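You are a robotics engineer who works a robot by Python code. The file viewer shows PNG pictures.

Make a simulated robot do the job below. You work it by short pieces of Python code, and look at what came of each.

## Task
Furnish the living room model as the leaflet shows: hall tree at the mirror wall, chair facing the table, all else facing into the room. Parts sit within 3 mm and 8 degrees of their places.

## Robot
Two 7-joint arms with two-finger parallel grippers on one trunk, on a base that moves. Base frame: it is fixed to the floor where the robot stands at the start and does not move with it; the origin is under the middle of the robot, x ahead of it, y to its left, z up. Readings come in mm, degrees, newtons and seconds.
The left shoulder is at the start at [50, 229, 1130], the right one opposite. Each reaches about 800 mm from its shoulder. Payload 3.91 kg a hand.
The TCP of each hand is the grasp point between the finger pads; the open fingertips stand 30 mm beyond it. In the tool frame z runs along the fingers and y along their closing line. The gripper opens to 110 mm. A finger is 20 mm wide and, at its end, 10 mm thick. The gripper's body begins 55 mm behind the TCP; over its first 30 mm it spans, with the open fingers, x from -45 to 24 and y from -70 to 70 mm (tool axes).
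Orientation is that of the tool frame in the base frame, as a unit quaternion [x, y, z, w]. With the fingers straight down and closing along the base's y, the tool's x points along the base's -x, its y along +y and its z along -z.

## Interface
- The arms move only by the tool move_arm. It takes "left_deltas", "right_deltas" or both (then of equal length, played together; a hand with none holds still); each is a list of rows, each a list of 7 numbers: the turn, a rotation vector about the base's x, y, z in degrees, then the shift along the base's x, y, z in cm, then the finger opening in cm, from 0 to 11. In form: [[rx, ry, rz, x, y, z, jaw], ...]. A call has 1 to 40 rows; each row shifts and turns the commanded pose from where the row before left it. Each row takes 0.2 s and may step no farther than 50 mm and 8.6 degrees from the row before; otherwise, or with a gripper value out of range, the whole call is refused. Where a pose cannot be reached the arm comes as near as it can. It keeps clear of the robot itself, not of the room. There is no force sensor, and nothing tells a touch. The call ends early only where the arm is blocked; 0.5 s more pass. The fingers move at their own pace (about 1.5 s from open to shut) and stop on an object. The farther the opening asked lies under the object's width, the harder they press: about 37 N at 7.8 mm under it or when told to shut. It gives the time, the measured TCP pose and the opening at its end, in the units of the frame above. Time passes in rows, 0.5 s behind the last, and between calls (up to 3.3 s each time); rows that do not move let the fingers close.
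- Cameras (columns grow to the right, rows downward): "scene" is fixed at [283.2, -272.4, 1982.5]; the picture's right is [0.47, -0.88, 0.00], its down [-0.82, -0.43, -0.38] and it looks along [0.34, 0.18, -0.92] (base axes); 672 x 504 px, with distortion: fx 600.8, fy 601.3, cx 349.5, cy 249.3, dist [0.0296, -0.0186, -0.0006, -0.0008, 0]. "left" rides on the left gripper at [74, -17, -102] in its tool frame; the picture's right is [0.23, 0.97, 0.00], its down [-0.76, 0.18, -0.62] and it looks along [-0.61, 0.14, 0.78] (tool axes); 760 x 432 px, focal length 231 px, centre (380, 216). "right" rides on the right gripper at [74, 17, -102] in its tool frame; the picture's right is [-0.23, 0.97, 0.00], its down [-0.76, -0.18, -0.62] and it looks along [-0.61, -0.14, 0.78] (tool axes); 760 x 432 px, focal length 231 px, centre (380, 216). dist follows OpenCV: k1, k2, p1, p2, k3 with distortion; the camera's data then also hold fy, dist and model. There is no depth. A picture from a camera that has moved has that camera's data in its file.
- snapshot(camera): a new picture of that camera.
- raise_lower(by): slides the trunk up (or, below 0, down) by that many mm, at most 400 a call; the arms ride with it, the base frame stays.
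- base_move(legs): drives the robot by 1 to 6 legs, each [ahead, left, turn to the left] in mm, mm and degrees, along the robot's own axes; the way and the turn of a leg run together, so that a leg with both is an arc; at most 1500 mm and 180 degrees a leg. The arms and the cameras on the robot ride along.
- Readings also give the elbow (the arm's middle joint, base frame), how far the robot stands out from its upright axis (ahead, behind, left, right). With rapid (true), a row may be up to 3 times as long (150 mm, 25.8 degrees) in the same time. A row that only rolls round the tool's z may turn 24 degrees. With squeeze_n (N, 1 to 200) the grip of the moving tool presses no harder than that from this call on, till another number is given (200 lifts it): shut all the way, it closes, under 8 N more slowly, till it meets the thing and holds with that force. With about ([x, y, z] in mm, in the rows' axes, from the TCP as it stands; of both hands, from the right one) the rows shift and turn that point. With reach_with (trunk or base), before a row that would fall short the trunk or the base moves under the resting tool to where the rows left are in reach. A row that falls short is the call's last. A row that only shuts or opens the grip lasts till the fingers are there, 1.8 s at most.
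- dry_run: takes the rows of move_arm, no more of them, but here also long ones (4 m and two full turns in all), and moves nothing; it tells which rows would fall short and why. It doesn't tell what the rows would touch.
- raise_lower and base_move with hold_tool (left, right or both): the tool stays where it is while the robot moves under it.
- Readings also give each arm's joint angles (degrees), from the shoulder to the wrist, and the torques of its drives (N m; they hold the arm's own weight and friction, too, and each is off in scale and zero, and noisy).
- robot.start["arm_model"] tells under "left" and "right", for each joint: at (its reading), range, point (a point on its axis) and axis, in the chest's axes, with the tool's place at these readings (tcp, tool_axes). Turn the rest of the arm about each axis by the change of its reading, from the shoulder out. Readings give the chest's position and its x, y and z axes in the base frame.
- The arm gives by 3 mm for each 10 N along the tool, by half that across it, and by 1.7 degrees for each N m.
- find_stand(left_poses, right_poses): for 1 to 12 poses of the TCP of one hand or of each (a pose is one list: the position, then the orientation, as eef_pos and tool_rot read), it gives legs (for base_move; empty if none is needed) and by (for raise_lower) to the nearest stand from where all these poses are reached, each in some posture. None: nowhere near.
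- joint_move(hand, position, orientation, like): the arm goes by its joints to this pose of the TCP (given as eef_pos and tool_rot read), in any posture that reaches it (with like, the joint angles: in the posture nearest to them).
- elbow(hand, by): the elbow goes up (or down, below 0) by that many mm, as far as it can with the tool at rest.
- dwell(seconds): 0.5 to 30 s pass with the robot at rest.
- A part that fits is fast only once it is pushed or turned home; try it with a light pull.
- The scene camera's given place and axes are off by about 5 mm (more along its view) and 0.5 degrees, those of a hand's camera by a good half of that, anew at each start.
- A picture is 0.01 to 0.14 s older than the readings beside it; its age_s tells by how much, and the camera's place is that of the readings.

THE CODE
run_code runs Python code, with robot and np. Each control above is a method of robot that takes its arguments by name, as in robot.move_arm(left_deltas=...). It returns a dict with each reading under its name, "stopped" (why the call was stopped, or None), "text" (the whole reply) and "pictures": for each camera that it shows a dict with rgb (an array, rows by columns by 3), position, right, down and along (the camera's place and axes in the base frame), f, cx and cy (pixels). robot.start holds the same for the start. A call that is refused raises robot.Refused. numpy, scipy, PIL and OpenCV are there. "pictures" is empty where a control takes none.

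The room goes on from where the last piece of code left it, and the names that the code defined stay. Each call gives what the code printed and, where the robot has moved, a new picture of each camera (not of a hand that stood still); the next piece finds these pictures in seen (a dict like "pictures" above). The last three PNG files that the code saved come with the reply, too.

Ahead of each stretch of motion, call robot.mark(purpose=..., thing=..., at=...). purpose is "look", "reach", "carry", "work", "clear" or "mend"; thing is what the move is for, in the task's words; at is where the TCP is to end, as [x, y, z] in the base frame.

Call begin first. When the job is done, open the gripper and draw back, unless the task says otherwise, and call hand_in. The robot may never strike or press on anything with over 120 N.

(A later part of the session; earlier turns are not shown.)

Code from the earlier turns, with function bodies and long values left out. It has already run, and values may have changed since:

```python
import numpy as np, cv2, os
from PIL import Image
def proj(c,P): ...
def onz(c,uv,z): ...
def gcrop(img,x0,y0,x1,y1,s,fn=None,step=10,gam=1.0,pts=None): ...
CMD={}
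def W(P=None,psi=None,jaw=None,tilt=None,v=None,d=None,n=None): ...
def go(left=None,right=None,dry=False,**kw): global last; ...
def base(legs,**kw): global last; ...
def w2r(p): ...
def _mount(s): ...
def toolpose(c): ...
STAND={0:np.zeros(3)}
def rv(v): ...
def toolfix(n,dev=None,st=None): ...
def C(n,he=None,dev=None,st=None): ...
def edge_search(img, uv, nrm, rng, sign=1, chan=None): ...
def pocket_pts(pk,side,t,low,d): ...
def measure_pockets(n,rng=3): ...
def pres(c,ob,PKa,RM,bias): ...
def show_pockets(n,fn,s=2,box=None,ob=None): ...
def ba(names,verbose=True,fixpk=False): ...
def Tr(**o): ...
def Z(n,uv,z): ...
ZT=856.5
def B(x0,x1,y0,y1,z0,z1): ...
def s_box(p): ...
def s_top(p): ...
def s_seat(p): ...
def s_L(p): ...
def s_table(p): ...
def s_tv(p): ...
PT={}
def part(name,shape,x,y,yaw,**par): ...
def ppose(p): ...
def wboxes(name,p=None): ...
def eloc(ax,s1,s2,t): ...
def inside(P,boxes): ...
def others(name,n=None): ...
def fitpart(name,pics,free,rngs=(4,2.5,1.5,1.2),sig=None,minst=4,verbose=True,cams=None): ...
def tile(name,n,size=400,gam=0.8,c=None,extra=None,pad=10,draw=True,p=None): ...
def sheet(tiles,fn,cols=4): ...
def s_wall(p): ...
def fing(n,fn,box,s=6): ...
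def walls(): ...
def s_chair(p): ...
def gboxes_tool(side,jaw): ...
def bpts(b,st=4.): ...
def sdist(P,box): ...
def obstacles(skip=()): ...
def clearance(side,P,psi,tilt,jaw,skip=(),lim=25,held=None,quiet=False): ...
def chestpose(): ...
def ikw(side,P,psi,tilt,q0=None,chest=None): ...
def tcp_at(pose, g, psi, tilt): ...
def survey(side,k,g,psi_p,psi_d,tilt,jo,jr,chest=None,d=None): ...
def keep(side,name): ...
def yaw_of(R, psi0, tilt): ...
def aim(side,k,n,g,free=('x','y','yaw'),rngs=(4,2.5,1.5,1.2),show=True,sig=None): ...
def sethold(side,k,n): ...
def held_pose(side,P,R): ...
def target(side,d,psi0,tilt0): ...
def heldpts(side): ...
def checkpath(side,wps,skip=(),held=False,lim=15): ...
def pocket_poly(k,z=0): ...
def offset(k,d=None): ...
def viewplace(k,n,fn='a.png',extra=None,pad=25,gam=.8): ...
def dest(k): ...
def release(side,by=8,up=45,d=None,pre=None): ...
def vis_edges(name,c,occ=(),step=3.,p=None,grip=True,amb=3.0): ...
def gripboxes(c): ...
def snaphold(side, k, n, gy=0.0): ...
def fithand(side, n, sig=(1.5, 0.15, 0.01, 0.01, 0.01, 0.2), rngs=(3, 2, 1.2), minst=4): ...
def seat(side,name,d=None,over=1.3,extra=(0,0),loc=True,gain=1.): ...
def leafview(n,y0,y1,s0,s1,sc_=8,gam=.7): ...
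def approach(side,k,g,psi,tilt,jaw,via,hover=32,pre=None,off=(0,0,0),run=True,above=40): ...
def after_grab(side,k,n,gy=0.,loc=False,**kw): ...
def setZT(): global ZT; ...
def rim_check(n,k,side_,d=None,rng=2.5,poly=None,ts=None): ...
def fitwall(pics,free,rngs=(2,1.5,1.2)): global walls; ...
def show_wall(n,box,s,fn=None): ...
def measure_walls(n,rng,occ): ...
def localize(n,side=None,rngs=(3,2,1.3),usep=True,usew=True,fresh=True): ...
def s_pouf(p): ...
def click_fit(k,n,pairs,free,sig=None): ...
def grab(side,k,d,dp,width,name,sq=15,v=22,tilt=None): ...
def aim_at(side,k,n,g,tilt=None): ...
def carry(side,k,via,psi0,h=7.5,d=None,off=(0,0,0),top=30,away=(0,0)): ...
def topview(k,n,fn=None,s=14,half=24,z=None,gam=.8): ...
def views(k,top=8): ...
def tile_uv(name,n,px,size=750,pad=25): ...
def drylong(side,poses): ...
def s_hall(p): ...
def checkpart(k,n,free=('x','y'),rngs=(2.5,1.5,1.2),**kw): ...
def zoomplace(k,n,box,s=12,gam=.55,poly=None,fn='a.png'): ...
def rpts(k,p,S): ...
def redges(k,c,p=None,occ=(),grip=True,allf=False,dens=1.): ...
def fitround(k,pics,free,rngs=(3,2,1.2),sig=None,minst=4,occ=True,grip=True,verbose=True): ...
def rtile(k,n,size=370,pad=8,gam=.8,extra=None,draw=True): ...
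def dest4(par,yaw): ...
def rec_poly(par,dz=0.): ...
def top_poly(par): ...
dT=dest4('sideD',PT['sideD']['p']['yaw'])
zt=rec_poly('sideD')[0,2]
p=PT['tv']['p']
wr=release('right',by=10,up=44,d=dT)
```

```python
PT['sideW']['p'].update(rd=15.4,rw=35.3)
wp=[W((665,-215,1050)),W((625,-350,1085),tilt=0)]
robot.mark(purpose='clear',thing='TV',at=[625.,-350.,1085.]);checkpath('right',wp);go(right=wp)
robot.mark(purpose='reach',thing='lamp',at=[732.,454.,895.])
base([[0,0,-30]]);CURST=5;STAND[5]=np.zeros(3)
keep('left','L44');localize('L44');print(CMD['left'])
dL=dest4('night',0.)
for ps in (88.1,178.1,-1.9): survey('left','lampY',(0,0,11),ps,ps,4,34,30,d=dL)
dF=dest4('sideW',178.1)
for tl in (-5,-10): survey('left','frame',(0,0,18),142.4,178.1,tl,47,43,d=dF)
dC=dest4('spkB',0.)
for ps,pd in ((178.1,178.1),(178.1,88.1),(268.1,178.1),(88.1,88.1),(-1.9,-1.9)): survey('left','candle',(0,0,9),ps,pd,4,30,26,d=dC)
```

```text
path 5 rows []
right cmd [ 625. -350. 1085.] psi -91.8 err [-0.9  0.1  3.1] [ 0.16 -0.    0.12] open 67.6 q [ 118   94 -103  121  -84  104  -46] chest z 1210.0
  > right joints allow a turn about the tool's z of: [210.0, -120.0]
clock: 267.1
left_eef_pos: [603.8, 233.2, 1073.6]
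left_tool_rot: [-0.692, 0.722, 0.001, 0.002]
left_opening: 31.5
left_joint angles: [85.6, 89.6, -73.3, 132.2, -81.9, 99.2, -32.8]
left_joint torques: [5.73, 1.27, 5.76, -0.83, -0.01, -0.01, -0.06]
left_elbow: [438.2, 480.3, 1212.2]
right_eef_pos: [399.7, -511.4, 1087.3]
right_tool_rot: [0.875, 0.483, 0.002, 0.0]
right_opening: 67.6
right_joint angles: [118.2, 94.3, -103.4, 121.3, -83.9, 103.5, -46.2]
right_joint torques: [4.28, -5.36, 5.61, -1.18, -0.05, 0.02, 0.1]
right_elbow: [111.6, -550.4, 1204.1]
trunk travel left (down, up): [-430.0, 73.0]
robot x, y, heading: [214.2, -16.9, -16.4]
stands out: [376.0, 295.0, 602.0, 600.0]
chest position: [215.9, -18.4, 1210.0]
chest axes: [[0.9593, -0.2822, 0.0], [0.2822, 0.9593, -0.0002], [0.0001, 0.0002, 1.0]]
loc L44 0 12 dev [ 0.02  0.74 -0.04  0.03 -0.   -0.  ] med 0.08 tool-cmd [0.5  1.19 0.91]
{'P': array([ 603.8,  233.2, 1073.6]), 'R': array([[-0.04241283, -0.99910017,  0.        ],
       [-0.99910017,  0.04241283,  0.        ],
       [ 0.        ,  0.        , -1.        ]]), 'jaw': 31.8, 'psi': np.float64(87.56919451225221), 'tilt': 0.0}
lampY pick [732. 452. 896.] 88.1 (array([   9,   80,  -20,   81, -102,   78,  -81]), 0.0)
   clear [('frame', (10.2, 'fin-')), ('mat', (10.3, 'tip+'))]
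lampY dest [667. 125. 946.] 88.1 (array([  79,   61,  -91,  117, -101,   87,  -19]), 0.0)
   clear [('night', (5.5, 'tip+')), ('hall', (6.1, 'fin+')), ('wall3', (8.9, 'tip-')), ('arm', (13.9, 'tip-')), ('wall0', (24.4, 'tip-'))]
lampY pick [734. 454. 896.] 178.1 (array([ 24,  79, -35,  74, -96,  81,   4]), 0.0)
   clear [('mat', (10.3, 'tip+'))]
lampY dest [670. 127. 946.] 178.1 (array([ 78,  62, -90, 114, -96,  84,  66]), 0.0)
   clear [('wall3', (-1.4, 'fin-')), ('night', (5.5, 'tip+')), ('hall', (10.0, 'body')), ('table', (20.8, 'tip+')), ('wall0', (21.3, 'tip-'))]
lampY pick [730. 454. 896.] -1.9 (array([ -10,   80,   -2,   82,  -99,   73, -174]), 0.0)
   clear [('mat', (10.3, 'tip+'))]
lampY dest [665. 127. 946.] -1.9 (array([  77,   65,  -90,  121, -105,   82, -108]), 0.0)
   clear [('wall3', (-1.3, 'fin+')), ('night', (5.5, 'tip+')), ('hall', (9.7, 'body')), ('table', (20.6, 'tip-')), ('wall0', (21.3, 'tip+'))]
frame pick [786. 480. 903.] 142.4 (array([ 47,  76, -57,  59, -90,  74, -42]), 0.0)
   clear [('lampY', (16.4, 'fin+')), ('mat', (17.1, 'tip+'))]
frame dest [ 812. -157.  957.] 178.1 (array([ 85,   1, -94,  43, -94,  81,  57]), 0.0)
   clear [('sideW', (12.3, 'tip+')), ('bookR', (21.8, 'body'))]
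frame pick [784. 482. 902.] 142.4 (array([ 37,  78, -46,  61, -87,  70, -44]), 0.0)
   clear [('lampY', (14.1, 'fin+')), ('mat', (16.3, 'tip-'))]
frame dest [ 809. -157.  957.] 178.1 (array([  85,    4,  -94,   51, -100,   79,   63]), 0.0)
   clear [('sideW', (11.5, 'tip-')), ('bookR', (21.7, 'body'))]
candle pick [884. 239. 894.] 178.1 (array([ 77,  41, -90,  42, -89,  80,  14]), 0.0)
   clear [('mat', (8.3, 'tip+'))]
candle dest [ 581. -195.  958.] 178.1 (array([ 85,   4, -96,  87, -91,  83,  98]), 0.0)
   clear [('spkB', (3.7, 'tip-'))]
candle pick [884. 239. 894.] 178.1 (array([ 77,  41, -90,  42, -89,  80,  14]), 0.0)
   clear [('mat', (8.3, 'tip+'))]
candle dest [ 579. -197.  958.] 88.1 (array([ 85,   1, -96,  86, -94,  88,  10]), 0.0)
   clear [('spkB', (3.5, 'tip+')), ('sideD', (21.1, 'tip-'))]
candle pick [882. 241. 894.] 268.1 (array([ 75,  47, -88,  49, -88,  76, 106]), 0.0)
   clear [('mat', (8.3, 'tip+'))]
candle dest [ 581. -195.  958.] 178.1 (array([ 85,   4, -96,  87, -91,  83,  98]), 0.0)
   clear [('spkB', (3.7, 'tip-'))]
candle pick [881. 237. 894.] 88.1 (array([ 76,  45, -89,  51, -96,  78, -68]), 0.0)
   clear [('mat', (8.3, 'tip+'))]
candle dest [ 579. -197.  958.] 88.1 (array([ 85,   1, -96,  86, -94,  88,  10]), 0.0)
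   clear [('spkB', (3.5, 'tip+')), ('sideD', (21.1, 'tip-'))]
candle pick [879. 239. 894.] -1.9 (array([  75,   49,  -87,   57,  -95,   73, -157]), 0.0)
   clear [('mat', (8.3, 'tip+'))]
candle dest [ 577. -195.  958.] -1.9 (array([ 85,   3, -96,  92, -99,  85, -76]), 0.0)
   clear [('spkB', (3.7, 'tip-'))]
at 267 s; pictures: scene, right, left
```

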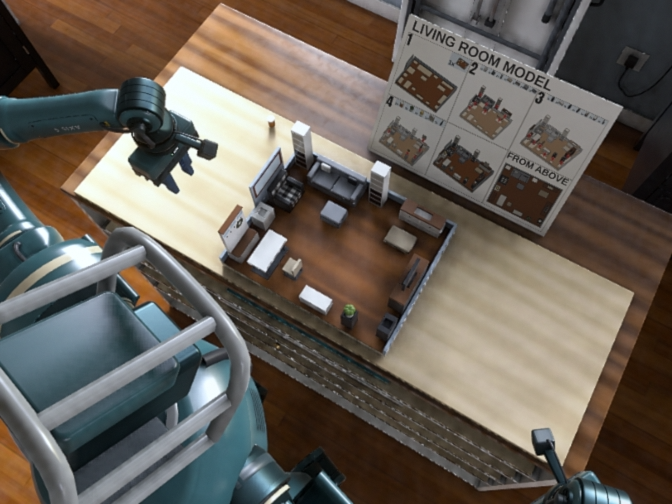

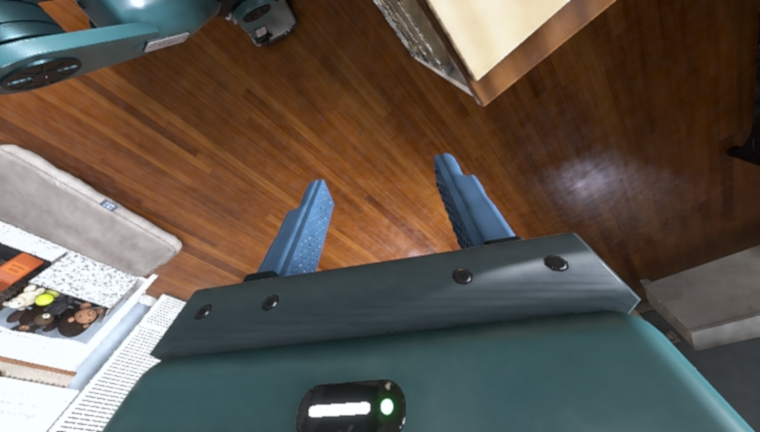

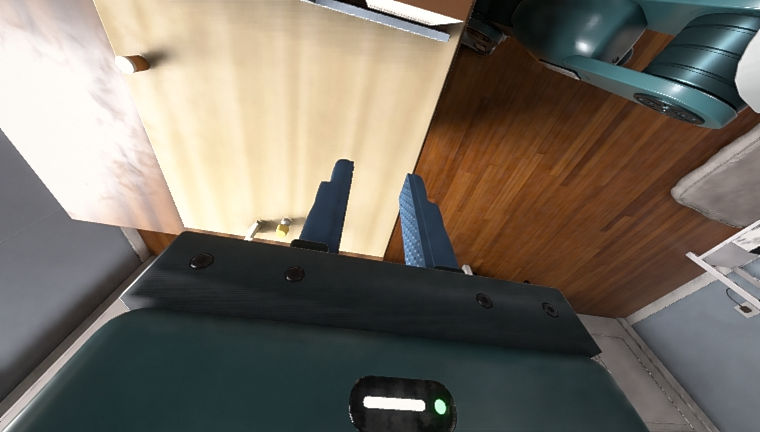

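```python
g=(0,0,11.5)
survey('left','lampY',g,88.1,88.1,10,32,27,d=dL)
wp,T=approach('left','lampY',g,88.1,10,32,[W((690,385,1000),tilt=7)],hover=32,off=(-0.3,0.,-1.),above=28)
robot.mark(purpose='reach',thing='lamp',at=[float(x) for x in T]);go(left=wp);keep('left','L45')
fitround('lampY',['L45'],['x','y'],rngs=(5,3,2,1.2),occ=False)
c=C('L45');print(c['P']-CMD['left']['P'])
checkpart('lampY','L45',('x','y')) if False else None
sheet([rtile('lampY','L45',700,pad=20,draw=False),rtile('lampY','L45',700,pad=20)],'a.png',2)
```

```text
lampY pick [732. 449. 896.] 88.1 (array([  12,   80,  -24,   84, -109,   79,  -75]), 0.0)
   clear [('mat', (9.8, 'tip-')), ('frame', (12.9, 'fin-'))]
lampY dest [667. 121. 946.] 88.1 (array([  80,   56,  -92,  115, -103,   92,  -16]), 0.0)
   clear [('night', (5.0, 'tip-')), ('hall', (7.6, 'fin+')), ('wall3', (9.0, 'tip-')), ('arm', (15.4, 'tip-'))]
grasp at [732.1 449.1 896.9]
   clear [('mat', (9.8, 'tip-')), ('frame', (12.9, 'fin-'))]
path 9 rows [('lampY', (10.8, 'tip+', 9))]
9 rows every row is in reach
left cmd [732.1 449.1 928.9] psi 88.1 err [-0.1 -1.5  0.8] [ 0.23  0.   -0.05] open 31.5 q [  67   87  -83   86 -100   77  -74] chest z 1210.0
  > left joints allow a turn about the tool's z of: [90.0, -240.0]
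lampY x=731.38(0.14) y=455.52(0.14) n 73 med 0.38
[ 0.76167779 -1.22323972  1.01049135]
at 269 s; pictures: scene, left, a.png
```

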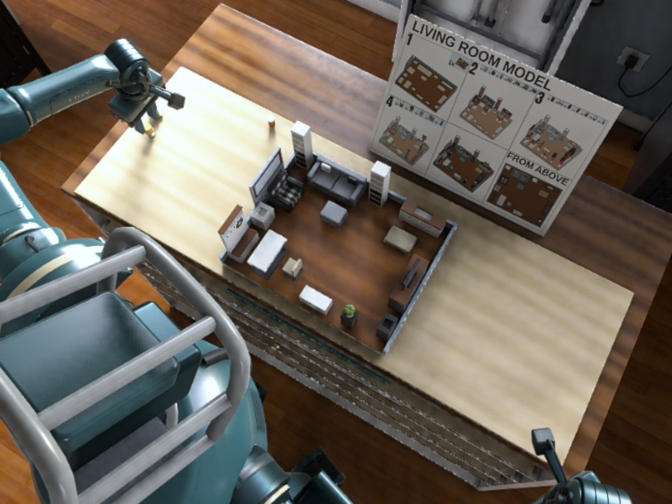

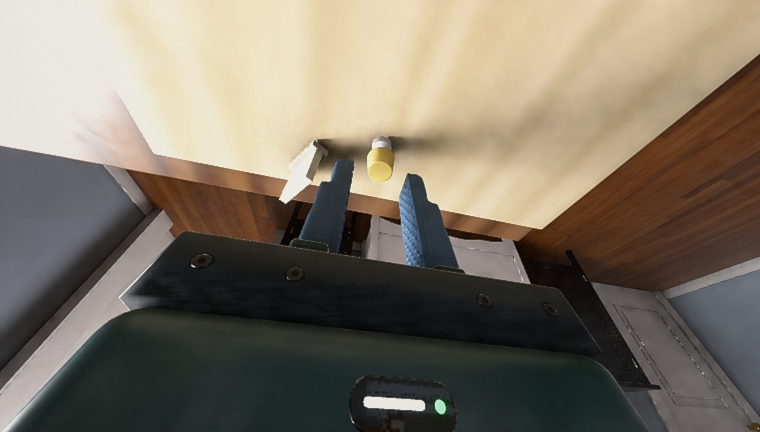

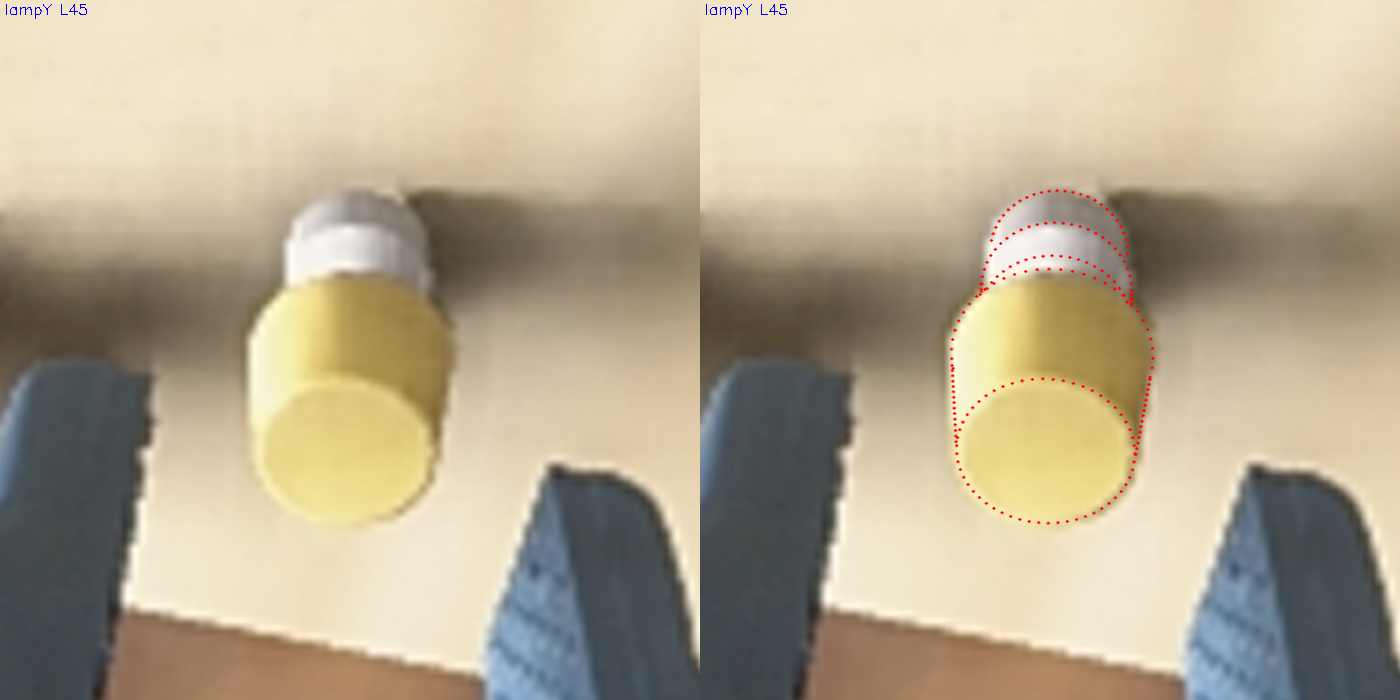

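```python
ps=yaw_of(c['R'],CMD['left']['psi'],0)
d=tcp_at(PT['lampY']['p'],(0,1.5,11.5),ps,10)-c['P'];print(d)
grab('left','lampY',d,0,18.,'L46',sq=10)
p=PT['lampY']['p'];c=C('L46');yv=c['R'][:,1];print('lateral',(np.array([p['x'],p['y'],ZT+20])-c['P'])@yv)
fitround('lampY',['L46'],['x','y','rx','ry'],rngs=(3,2,1.2),occ=False,sig=dict(rx=1.5,ry=1.5))
print('lateral',(np.array([p['x'],p['y'],ZT+20])-c['P'])@yv)
sheet([rtile('lampY','L46',700,pad=16,draw=False),rtile('lampY','L46',700,pad=16)],'a.png',2)
```

```text
[ -1.70346525   3.94087349 -34.01049135]
left cmd [730.4 453.  894.9] psi 88.1 err [ 1.  -1.4 -0.6] [ 0.23  0.   -0.05] open 18.8 q [  63   86  -85   84 -100   71  -74] chest z 1210.0
  > left joints allow a turn about the tool's z of: [90.0, -240.0]
lateral 0.11439815228741596
lampY x=731.15(0.25) y=454.51(0.23) rx=-0.42(0.52) ry=0.17(0.51) n 65 med 0.22
lateral 0.3103216144821818
at 271 s; pictures: scene, left, a.png
```

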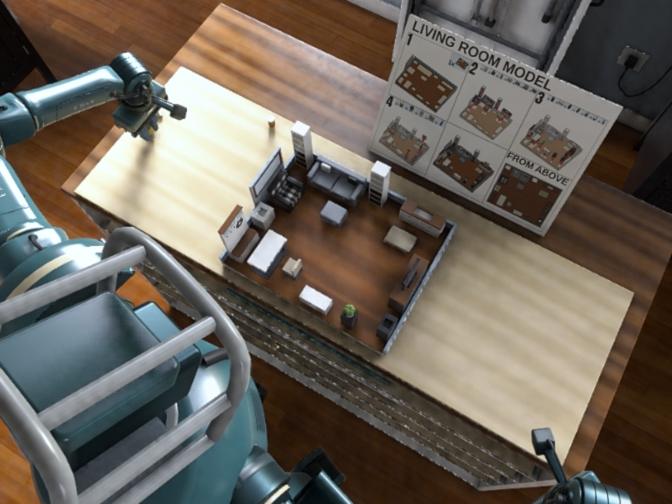

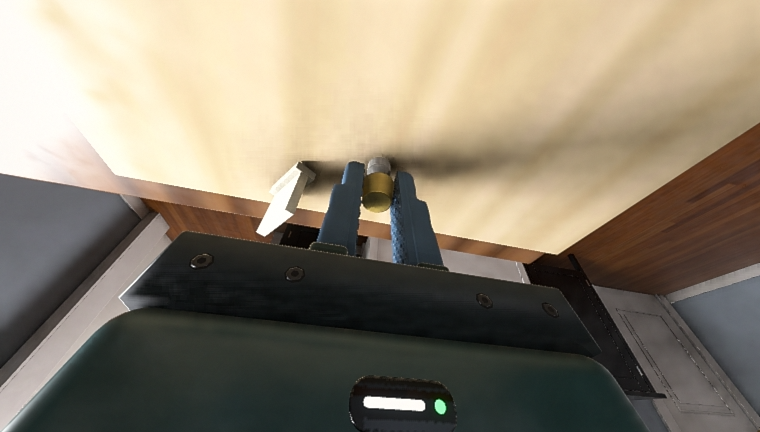

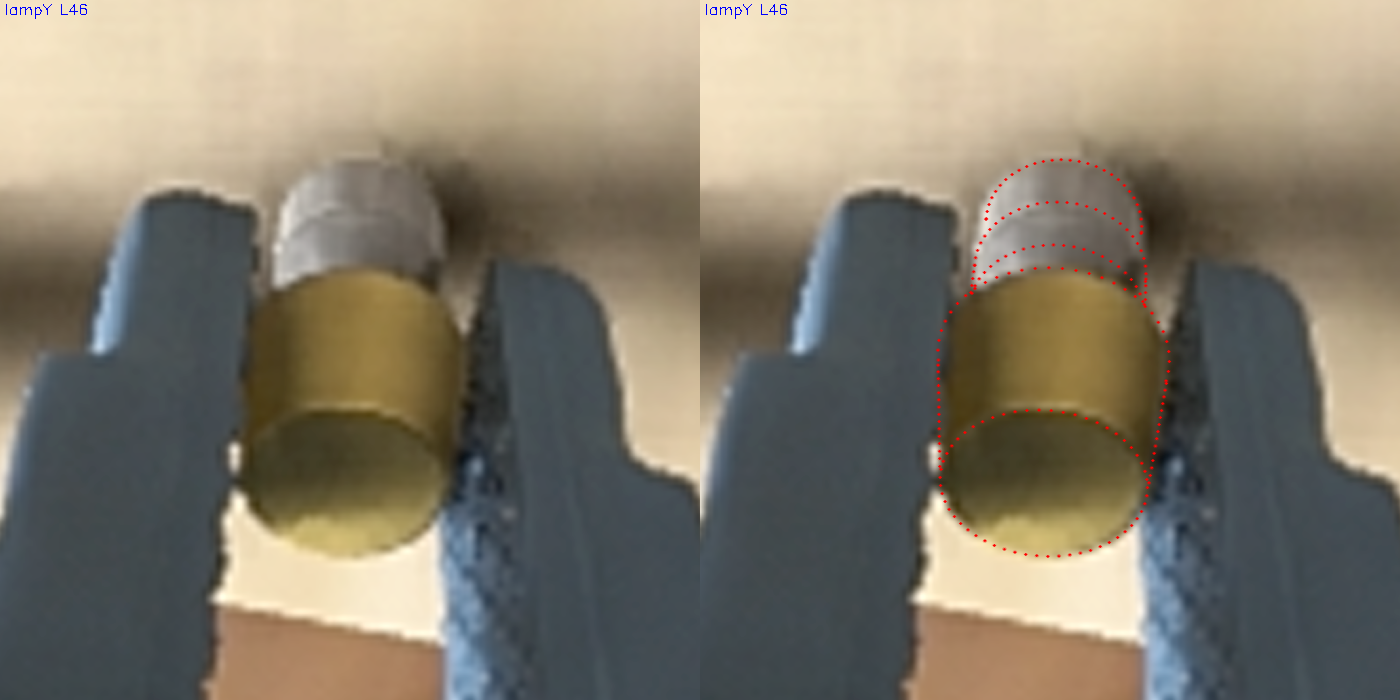

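```python
p.update(rx=0.,ry=0.);fitround('lampY',['L46'],['x','y'],rngs=(1.5,1.2),occ=False);sethold('left','lampY','L46')
PT['night']['p'].update(x=667.4,y=126.2)
dL=dest4('night',p['yaw'])
wp,T=carry('left','lampY',[W(d=(0,0,12),v=12),W((726,440,950),v=40),W((700,320,1035)),W((675,190,1056)),W((667,125,1056)),W((667,112,1030))],88.1,h=9,d=dL,off=(0.3,-0.5,0.),top=32,away=(0,-8))
robot.mark(purpose='carry',thing='lamp',at=[float(x) for x in T])
```

```text
lampY x=731.23(0.12) y=454.68(0.13) n 63 med 0.24
in hand [ 4.5   0.25 39.92] part axes in tool [ 119.8 -123.9  -10.6]
target [667.3 124.1 944.9] 88.1 10.15
path 19 rows [('night', (4.2, 'held', 19)), ('mat', (5.9, 'held', 1)), ('wall3', (6.3, 'tip-', 16)), ('hall', (11.6, 'fin+', 15))]
19 rows every row is in reach
at 271 s; pictures: scene
```

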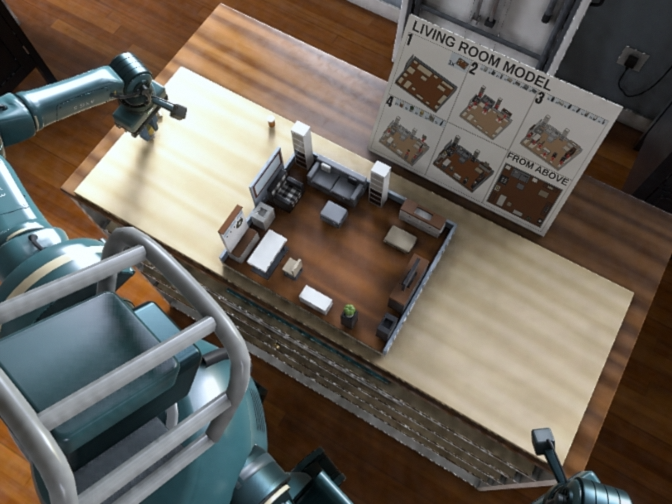

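```python
go(left=wp); keep('left','L47'); localize('L47','left'); offset('lampY',dL)
sheet([rtile('lampY','L47',750,pad=24,draw=False,gam=.8),rtile('lampY','L47',750,pad=24,gam=.8,extra=[rec_poly('night'),top_poly('night')])],'a.png',2)
checkpart('night','L47');checkpart('night','L47',('x','y','z'))
```

```text
left cmd [667.3 124.1 953.9] psi 88.1 err [ 0.2 -1.5  0.1] [ 0.08  0.01 -0.  ] open 18.8 q [  77   57  -88  116 -103   95  -16] chest z 1212.1
  > left joints allow a turn about the tool's z of: [150.0, -190.0]
loc L47 0 34 dev [ 0.12 -0.27 -0.07 -0.    0.01 -0.01] med 0.10 tool-cmd [ 0.96 -0.36  1.06]
lampY off [ 0.68  0.21 10.07] yaw 0.02 tilt 0.10 0.00
night L47 {'x': 0.33, 'y': 0.68}
night L47 {'x': 0.49, 'y': -0.08, 'z': np.float64(1.54)}
at 276 s; pictures: scene, left, a.png
```

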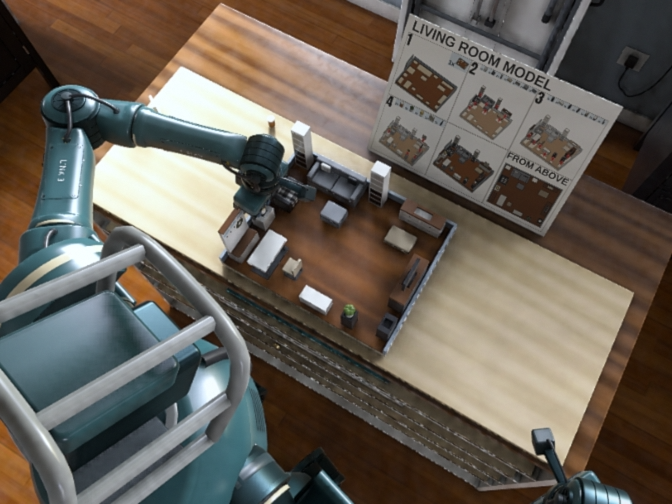

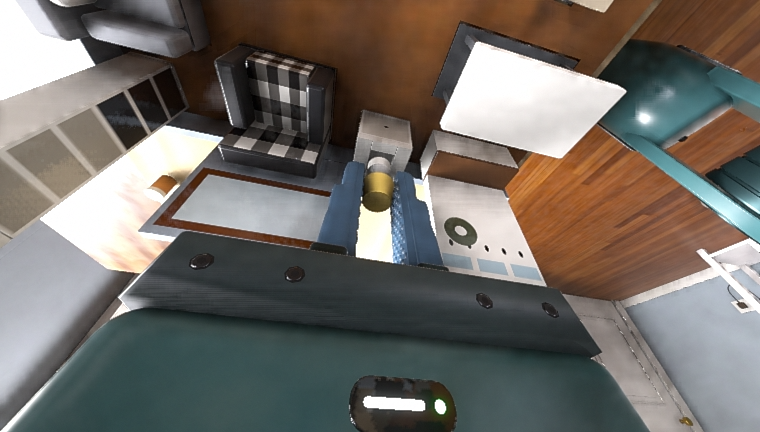

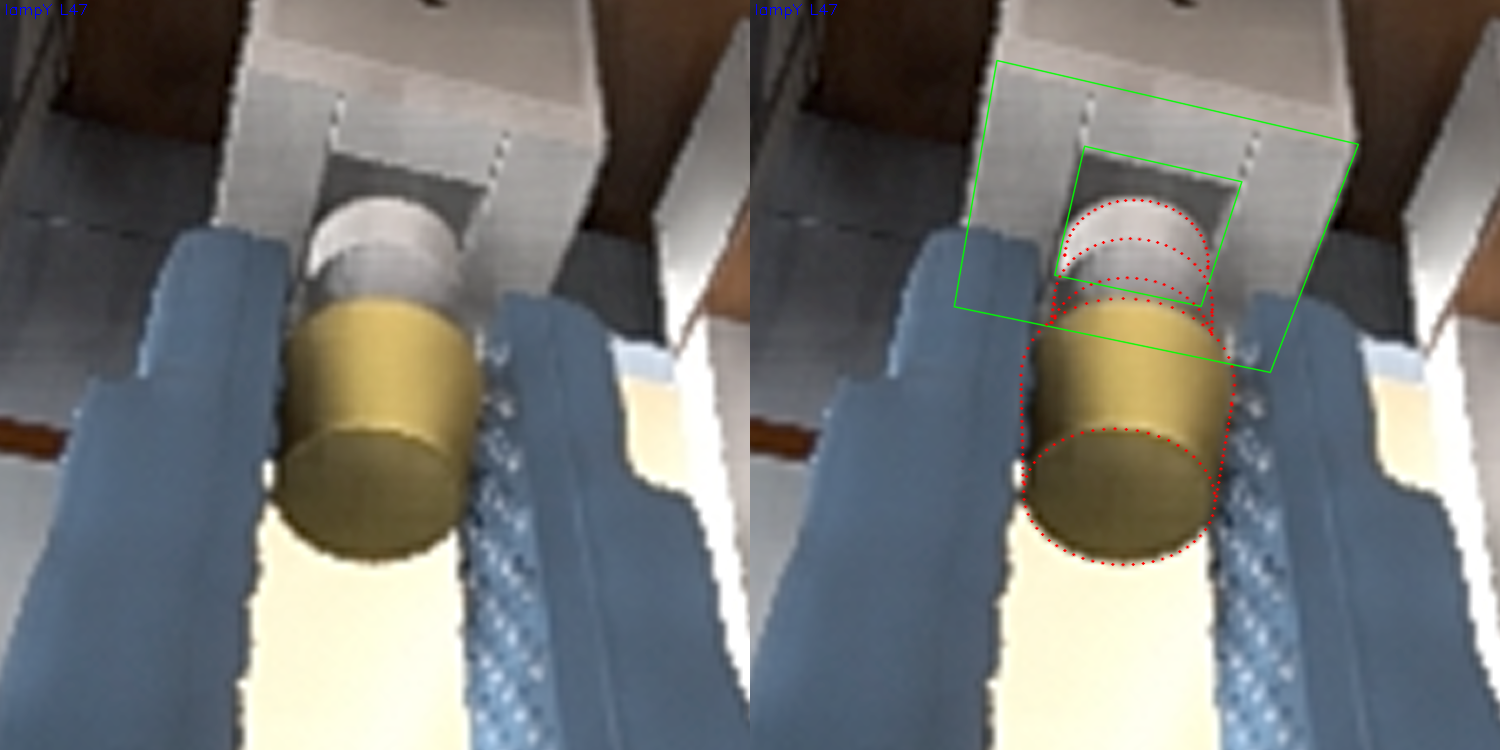

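```python
dL.update(x=dL['x']+.35,y=dL['y']+.55,z=dL['z']+.4)
seat('left','L48',d=dL,over=1.1,gain=.8)
sheet([rtile('lampY','L48',750,pad=24,draw=False,gam=.8),rtile('lampY','L48',750,pad=24,gam=.8,extra=[rec_poly('night'),top_poly('night')])],'a.png',2)
```

```text
left cmd [667.  124.4 943.1] psi 88.1 err [ 0.  -1.5  1.6] [-0.   -0.23 -0.02] open 18.8 q [  76   57  -88  116 -104   94  -16] chest z 1212.2
  > left joints allow a turn about the tool's z of: [150.0, -190.0]
loc L48 0 34 dev [-0.29  0.    0.04 -0.   -0.    0.01] med 0.07 tool-cmd [-0.05 -0.66  2.52]
lampY off [-0.85 -0.46  0.35] yaw -0.02 tilt -0.03 -0.13
at 277 s; pictures: scene, left, a.png
```

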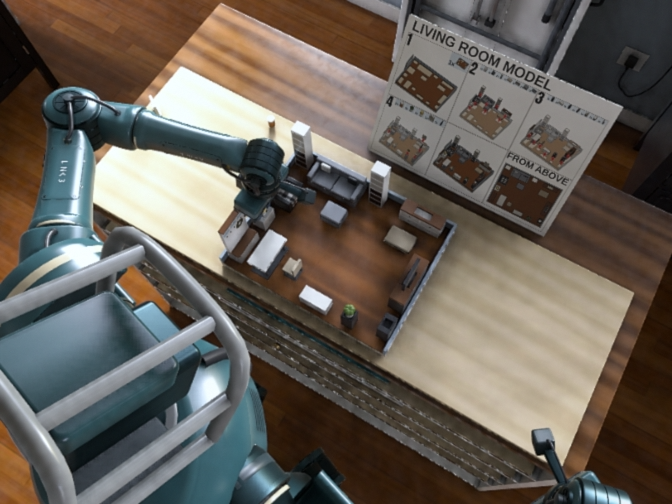

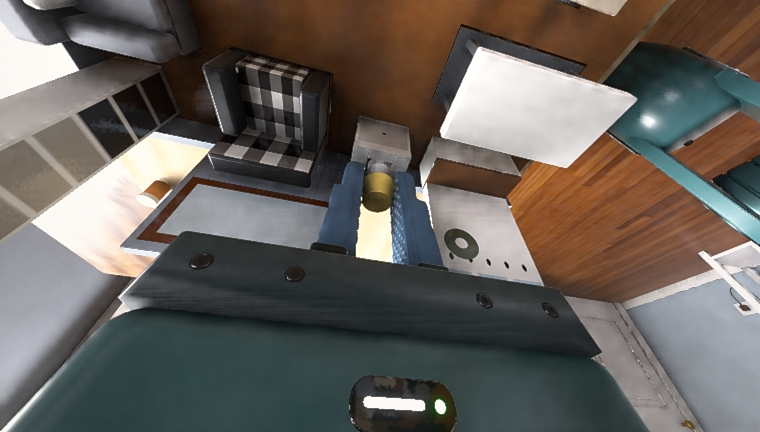

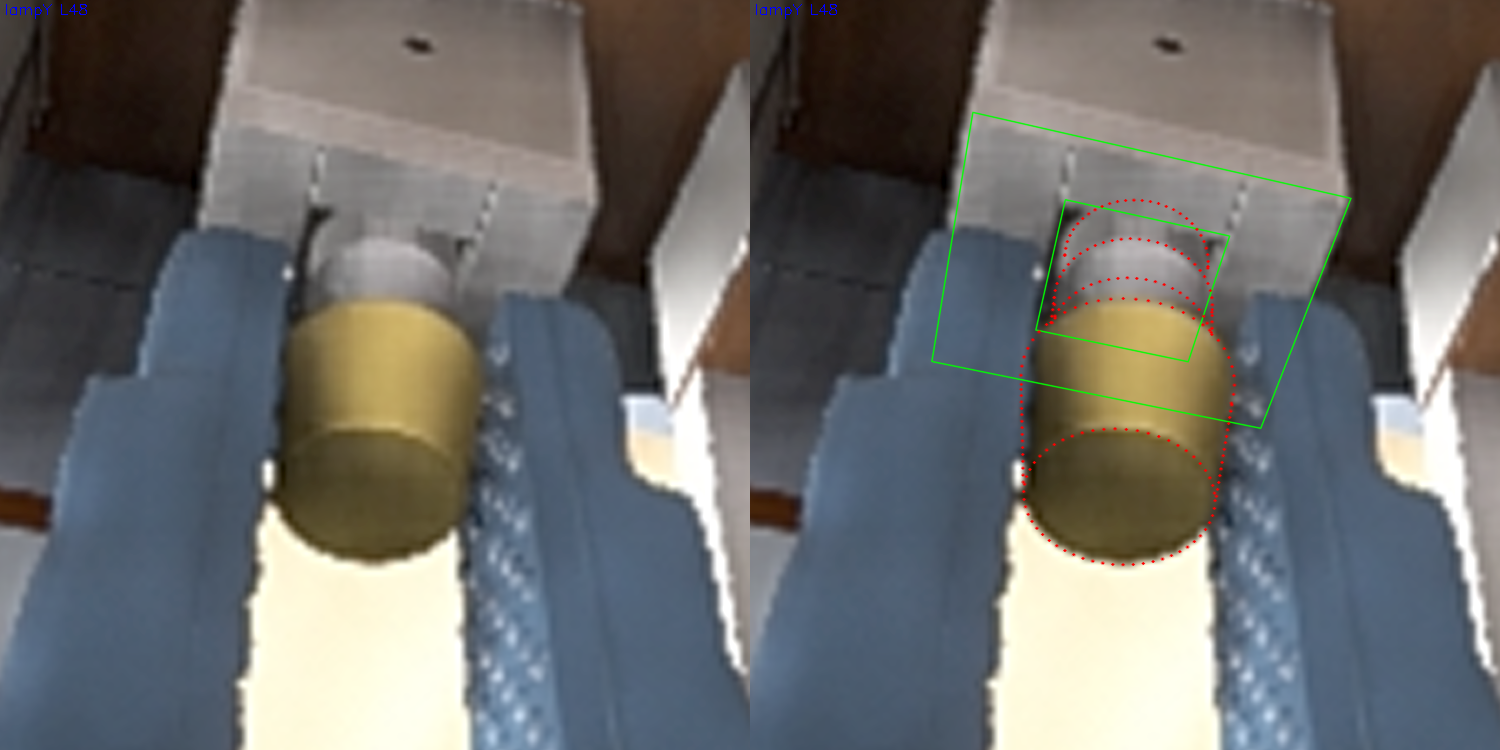

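```python
wr=release('left',by=8,up=40,d=dL);wr[-1]=W(d=(0,-4,34),v=25);PT['lampY']['p'].update(dest4('night',0.))
checkpath('left',wr);go(left=wr);keep('left','L49');localize('L49')
sheet([rtile('lampY','L49',750,pad=24,draw=False,gam=.8),rtile('lampY','L49',750,pad=24,gam=.8,extra=[rec_poly('night'),top_poly('night')])],'a.png',2)
fitpart('frame',['L13','L12','L31','L32','L27','L45','L46'],['x','y','yaw','D','W','hb','t','H','o'],sig=dict(D=.5,W=.7,o=.4,t=.5,hb=.5),rngs=(2.5,1.5,1.2));p=PT['frame']['p'];p.update(W2=p['W'],h0=p['hb'])
sheet([tile('frame',n,370,pad=8,gam=1.2) for n in ('L13','L12','L31','L32','L27','L45','L46','L35')],'b.png',4)
g=(0,0,18)
wp,T=approach('left','frame',g,p['yaw'],-6,47,[W((667,116,1030),tilt=9),W((672,135,1056),psi=92,tilt=7,jaw=30),W((700,230,1056),psi=108,tilt=3,jaw=36)],hover=33,off=(0.3,-1,0.5),above=30)
```

```text
path 4 rows [('lampY', (-2.2, 'tip-', 1)), ('night', (2.2, 'tip+', 1)), ('wall3', (6.0, 'tip-', 1)), ('hall', (6.5, 'body', 1))]
left cmd [667.  120.4 985.1] psi 88.1 err [-0.5 -1.6 -0.1] [-0.17 -0.24  0.06] open 26.9 q [  80   57  -85  117 -100   99  -16] chest z 1212.1
  > left joints allow a turn about the tool's z of: [150.0, -190.0]
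loc L49 0 94 dev [-0.07  0.36  0.68 -0.    0.01  0.03] med 0.12 tool-cmd [-0.81 -0.94  0.32]
frame x=788.1(0.14) y=478.6(0.14) yaw=142.4(0.20) D=14.0(0.23) W=33.0(0.53) hb=6.8(0.34) t=5.5(0.08) H=41.7(0.25) o=-0.2(0.13) n 307 med 0.22
grasp at [785.3 481.5 902.2]
   clear [('mat', (17.0, 'tip-'))]
path 15 rows [('hall', (8.8, 'fin+', 1)), ('frame', (10.7, 'tip+', 15)), ('wall3', (11.3, 'tip-', 1))]
15 rows every row is in reach
at 278 s; pictures: scene, left, a.png, b.png
```

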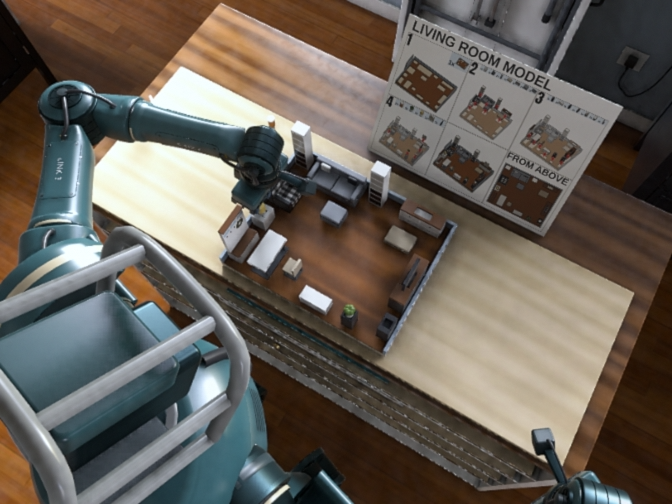

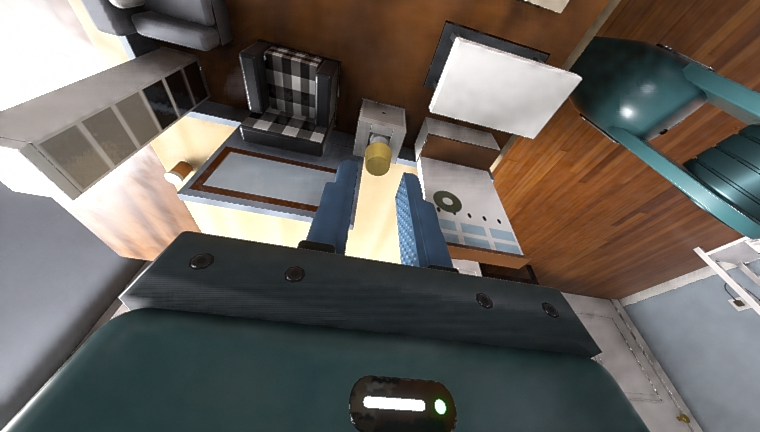

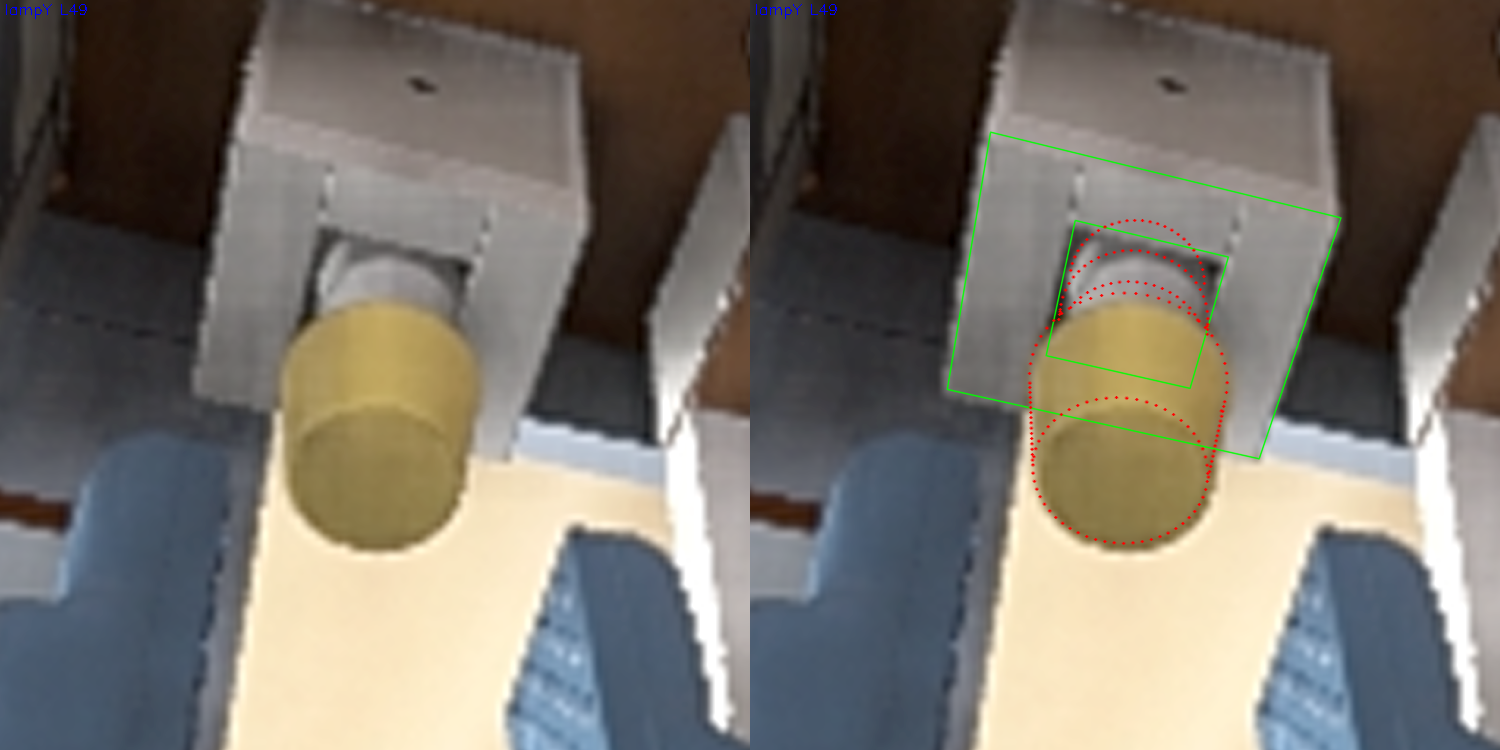

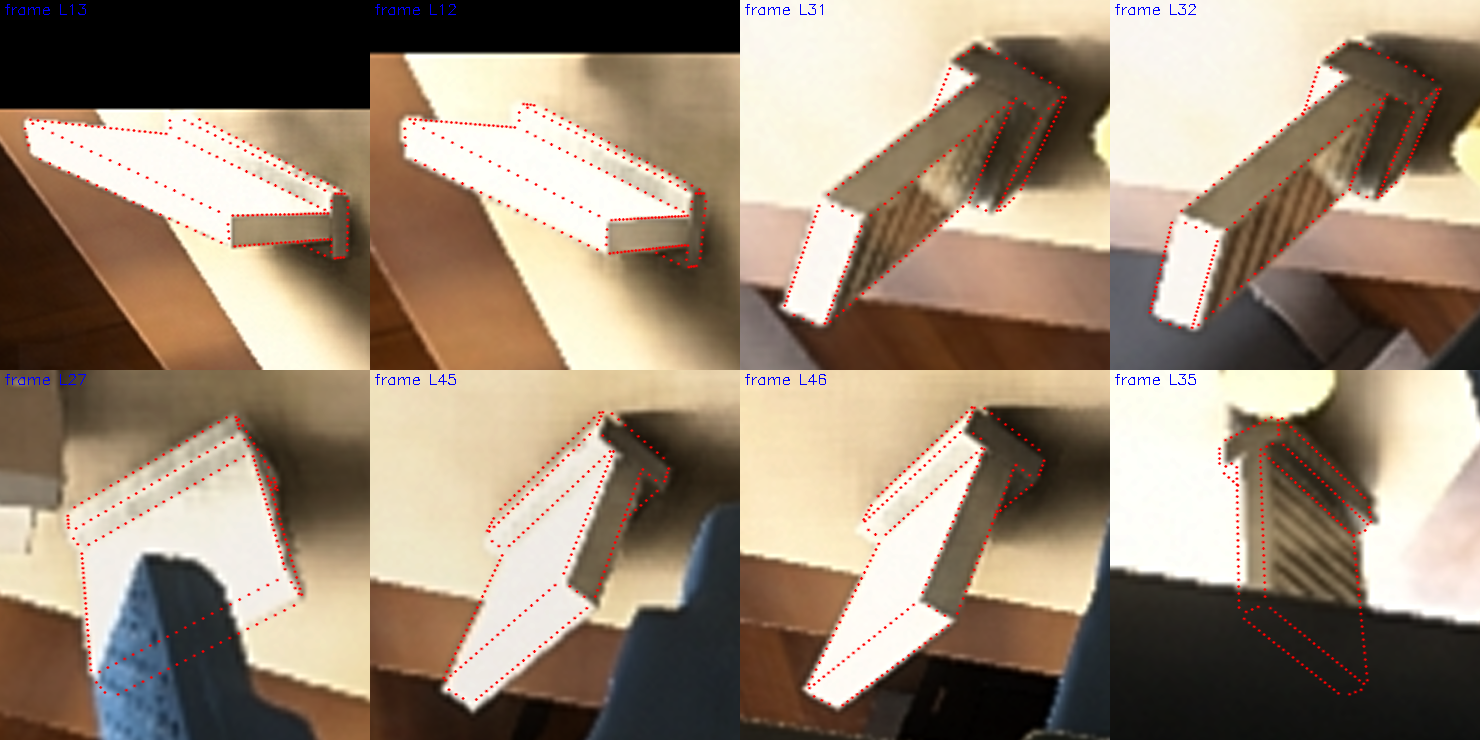

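```python
robot.mark(purpose='reach',thing='picture frame',at=[float(x) for x in T]);go(left=wp);keep('left','L50')
d,dp=aim('left','frame','L50',g,free=('x','y','yaw'),sig=dict(x=2,y=2,yaw=1),rngs=(3,2,1.2))
sheet([tile('frame','L50',700,pad=20,draw=dr,gam=2.) for dr in (False,True)],'a.png',2)
```

```text
left cmd [785.3 481.5 935.2] psi 142.4 err [-3.1  2.6  0.1] [ 0.48  0.38 -0.16] open 46.8 q [ 66  81 -79  62 -84  74 -42] chest z 1212.2
  > left joints allow a turn about the tool's z of: [130.0, -210.0]
frame x=789.0(0.22) y=480.5(0.13) yaw=145.4(1.14) n 45 med 0.18
tool [782.3 485.1 936.3] 142.24 -> shift [  4.2  -2.8 -33.7] dpsi 3.21  tool-cmd [-3.   3.6  1.2]
at 282 s; pictures: scene, left, a.png
```

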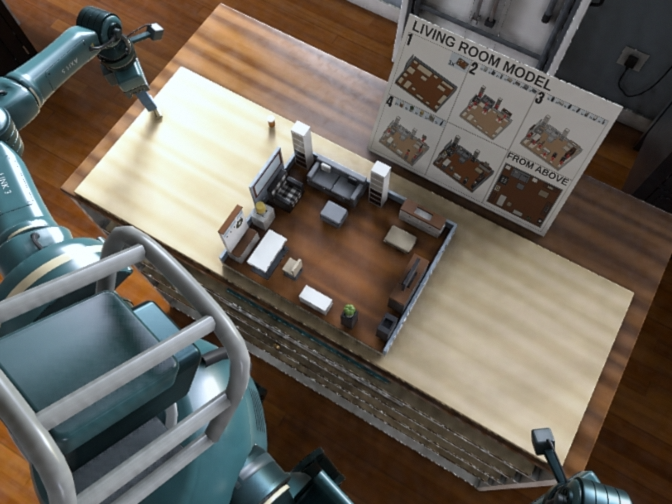

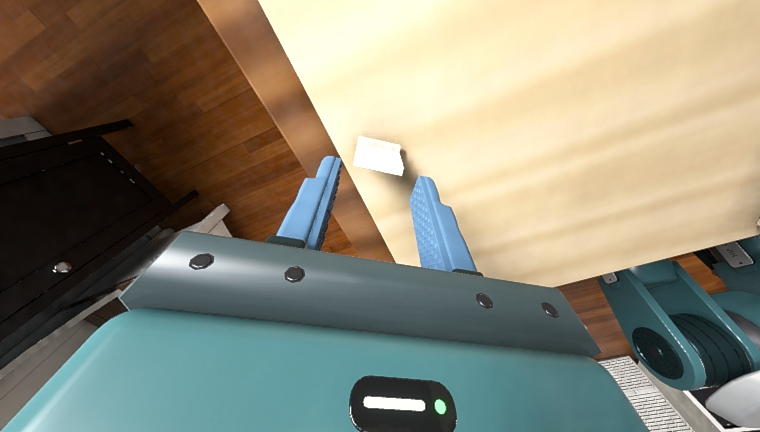

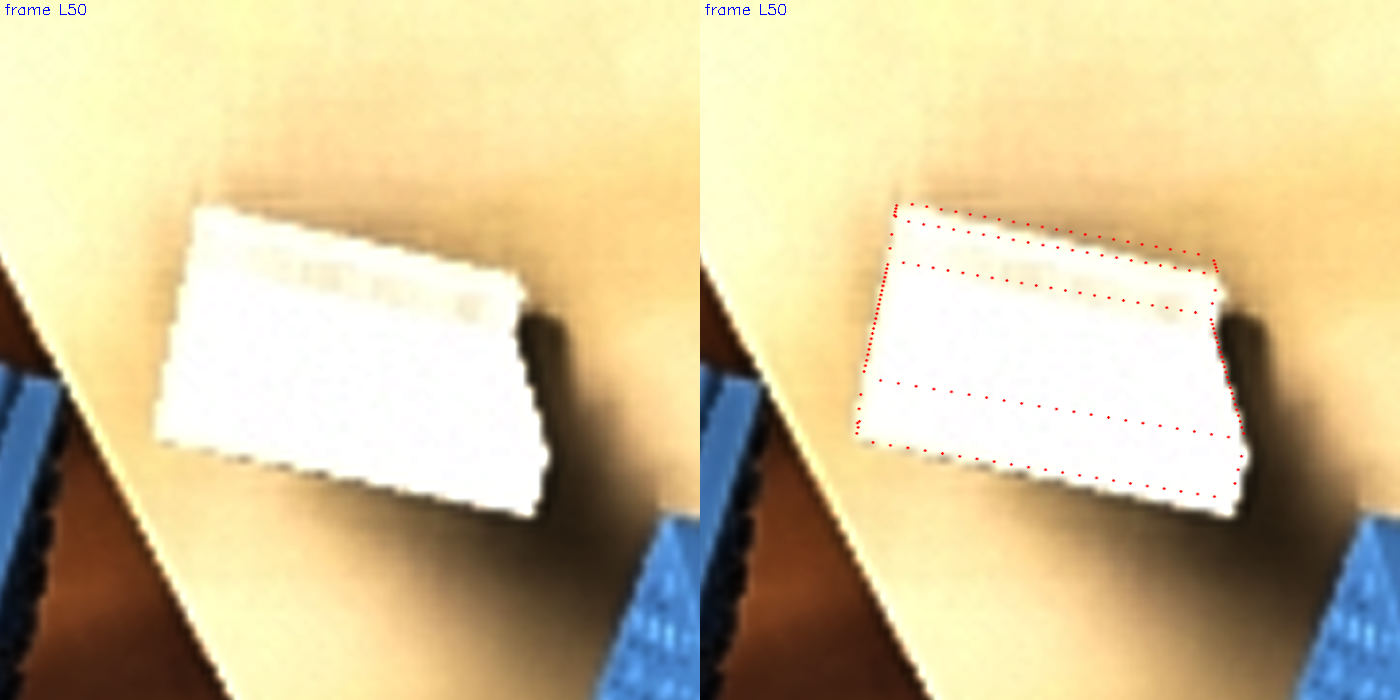

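```python
cor=[tile_uv('frame','L50',px,700,20) for px in [(196,204),(519,272),(155,437),(537,517),(550,455)]]
fns=[lambda q:(-q['D']/2,q['W']/2,0),lambda q:(-q['D']/2,-q['W']/2,0),lambda q:(q['t']/2,q['W']/2,q['H']),lambda q:(q['t']/2,-q['W']/2,q['H']),lambda q:(-q['t']/2,-q['W']/2,q['H'])]
p=PT['frame']['p'];p.update(o=0.,W=33.6,W2=33.6)
o,R=ppose(p);print([proj(C('L50'),(o+R@np.array(f(p)))[None])[0].round(1) for f in fns],np.round(cor,1))
keep('left','L50b');print(C('L50b')['P']-CMD['left']['P'],C('L50')['P']-CMD['left']['P'])
im=np.hstack([gcrop(C(n)['rgb'],340,125,420,190,9,None,10,2.) for n in ('L50','L50b')]);Image.fromarray(im).save('a.png')
```

```text
[array([399.1, 141.9]), array([357.7, 134.7]), array([401.5, 173.4]), array([352.1, 165.6]), array([353.1, 157.6])] [[357.9 135.1]
 [399.6 143.9]
 [352.6 165.2]
 [401.9 175.5]
 [403.6 167.5]]
[-3.01351541  3.57966958  1.19336535] [-3.01351541  3.57966958  1.19336535]
at 282 s; pictures: a.png
```

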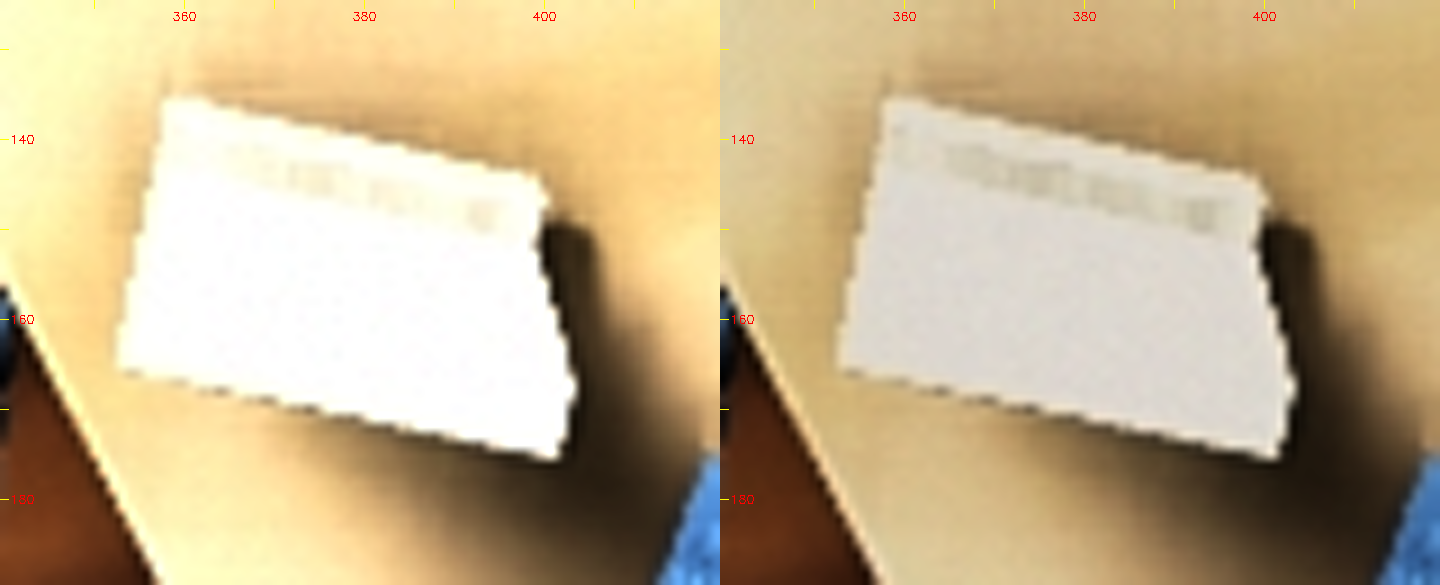

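```python
fns=[lambda q:(-q['D']/2,-q['W']/2,0),lambda q:(-q['D']/2,q['W']/2,0),lambda q:(q['t']/2,-q['W']/2,q['H']),lambda q:(q['t']/2,q['W']/2,q['H']),lambda q:(-q['t']/2,q['W']/2,q['H'])]
click_fit('frame','L50b',list(zip(fns,[(357.9,135.0),(399.3,143.9),(352.6,165.3),(401.6,175.6),(403.3,167.5)])),['x','y','yaw'])
d,dp=aim_at('left','frame','L50b',g)
assert abs(dp)<1.5
ex=np.array([np.cos(np.radians(142.4)),np.sin(np.radians(142.4)),0])
grab('left','frame',d+1.2*ex,dp,33.5,'L51',sq=12)
snaphold('left','frame','L51');keep('left','L51b')
Image.fromarray(gcrop(C('L51b')['rgb'],335,135,425,215,11,None,10,1.3)).save('b.png')
sheet([tile('frame','L51b',700,pad=20,draw=dr,gam=1.3) for dr in (False,True)],'a.png',2)
```

```text
{'x': np.float64(788.29), 'y': np.float64(480.63), 'yaw': np.float64(143.14)} [ 0.5 -0.2  0.1 -0.2 -0.2  0.3 -0.3 -0.3  0.1  0.3]
shift [  3.5  -2.6 -33.7] dpsi 0.90
left cmd [787.8 479.7 901.5] psi 143.3 err [-2.5  2.2 -0.7] [ 0.3   0.35 -0.09] open 33.3 q [ 63  78 -80  59 -82  69 -42] chest z 1212.1
  > left joints allow a turn about the tool's z of: [130.0, -210.0]
in hand [-1.77 -0.   46.57] part axes in tool [  0.  174.4  -0.2]
at 284 s; pictures: scene, left, b.png, a.png
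```

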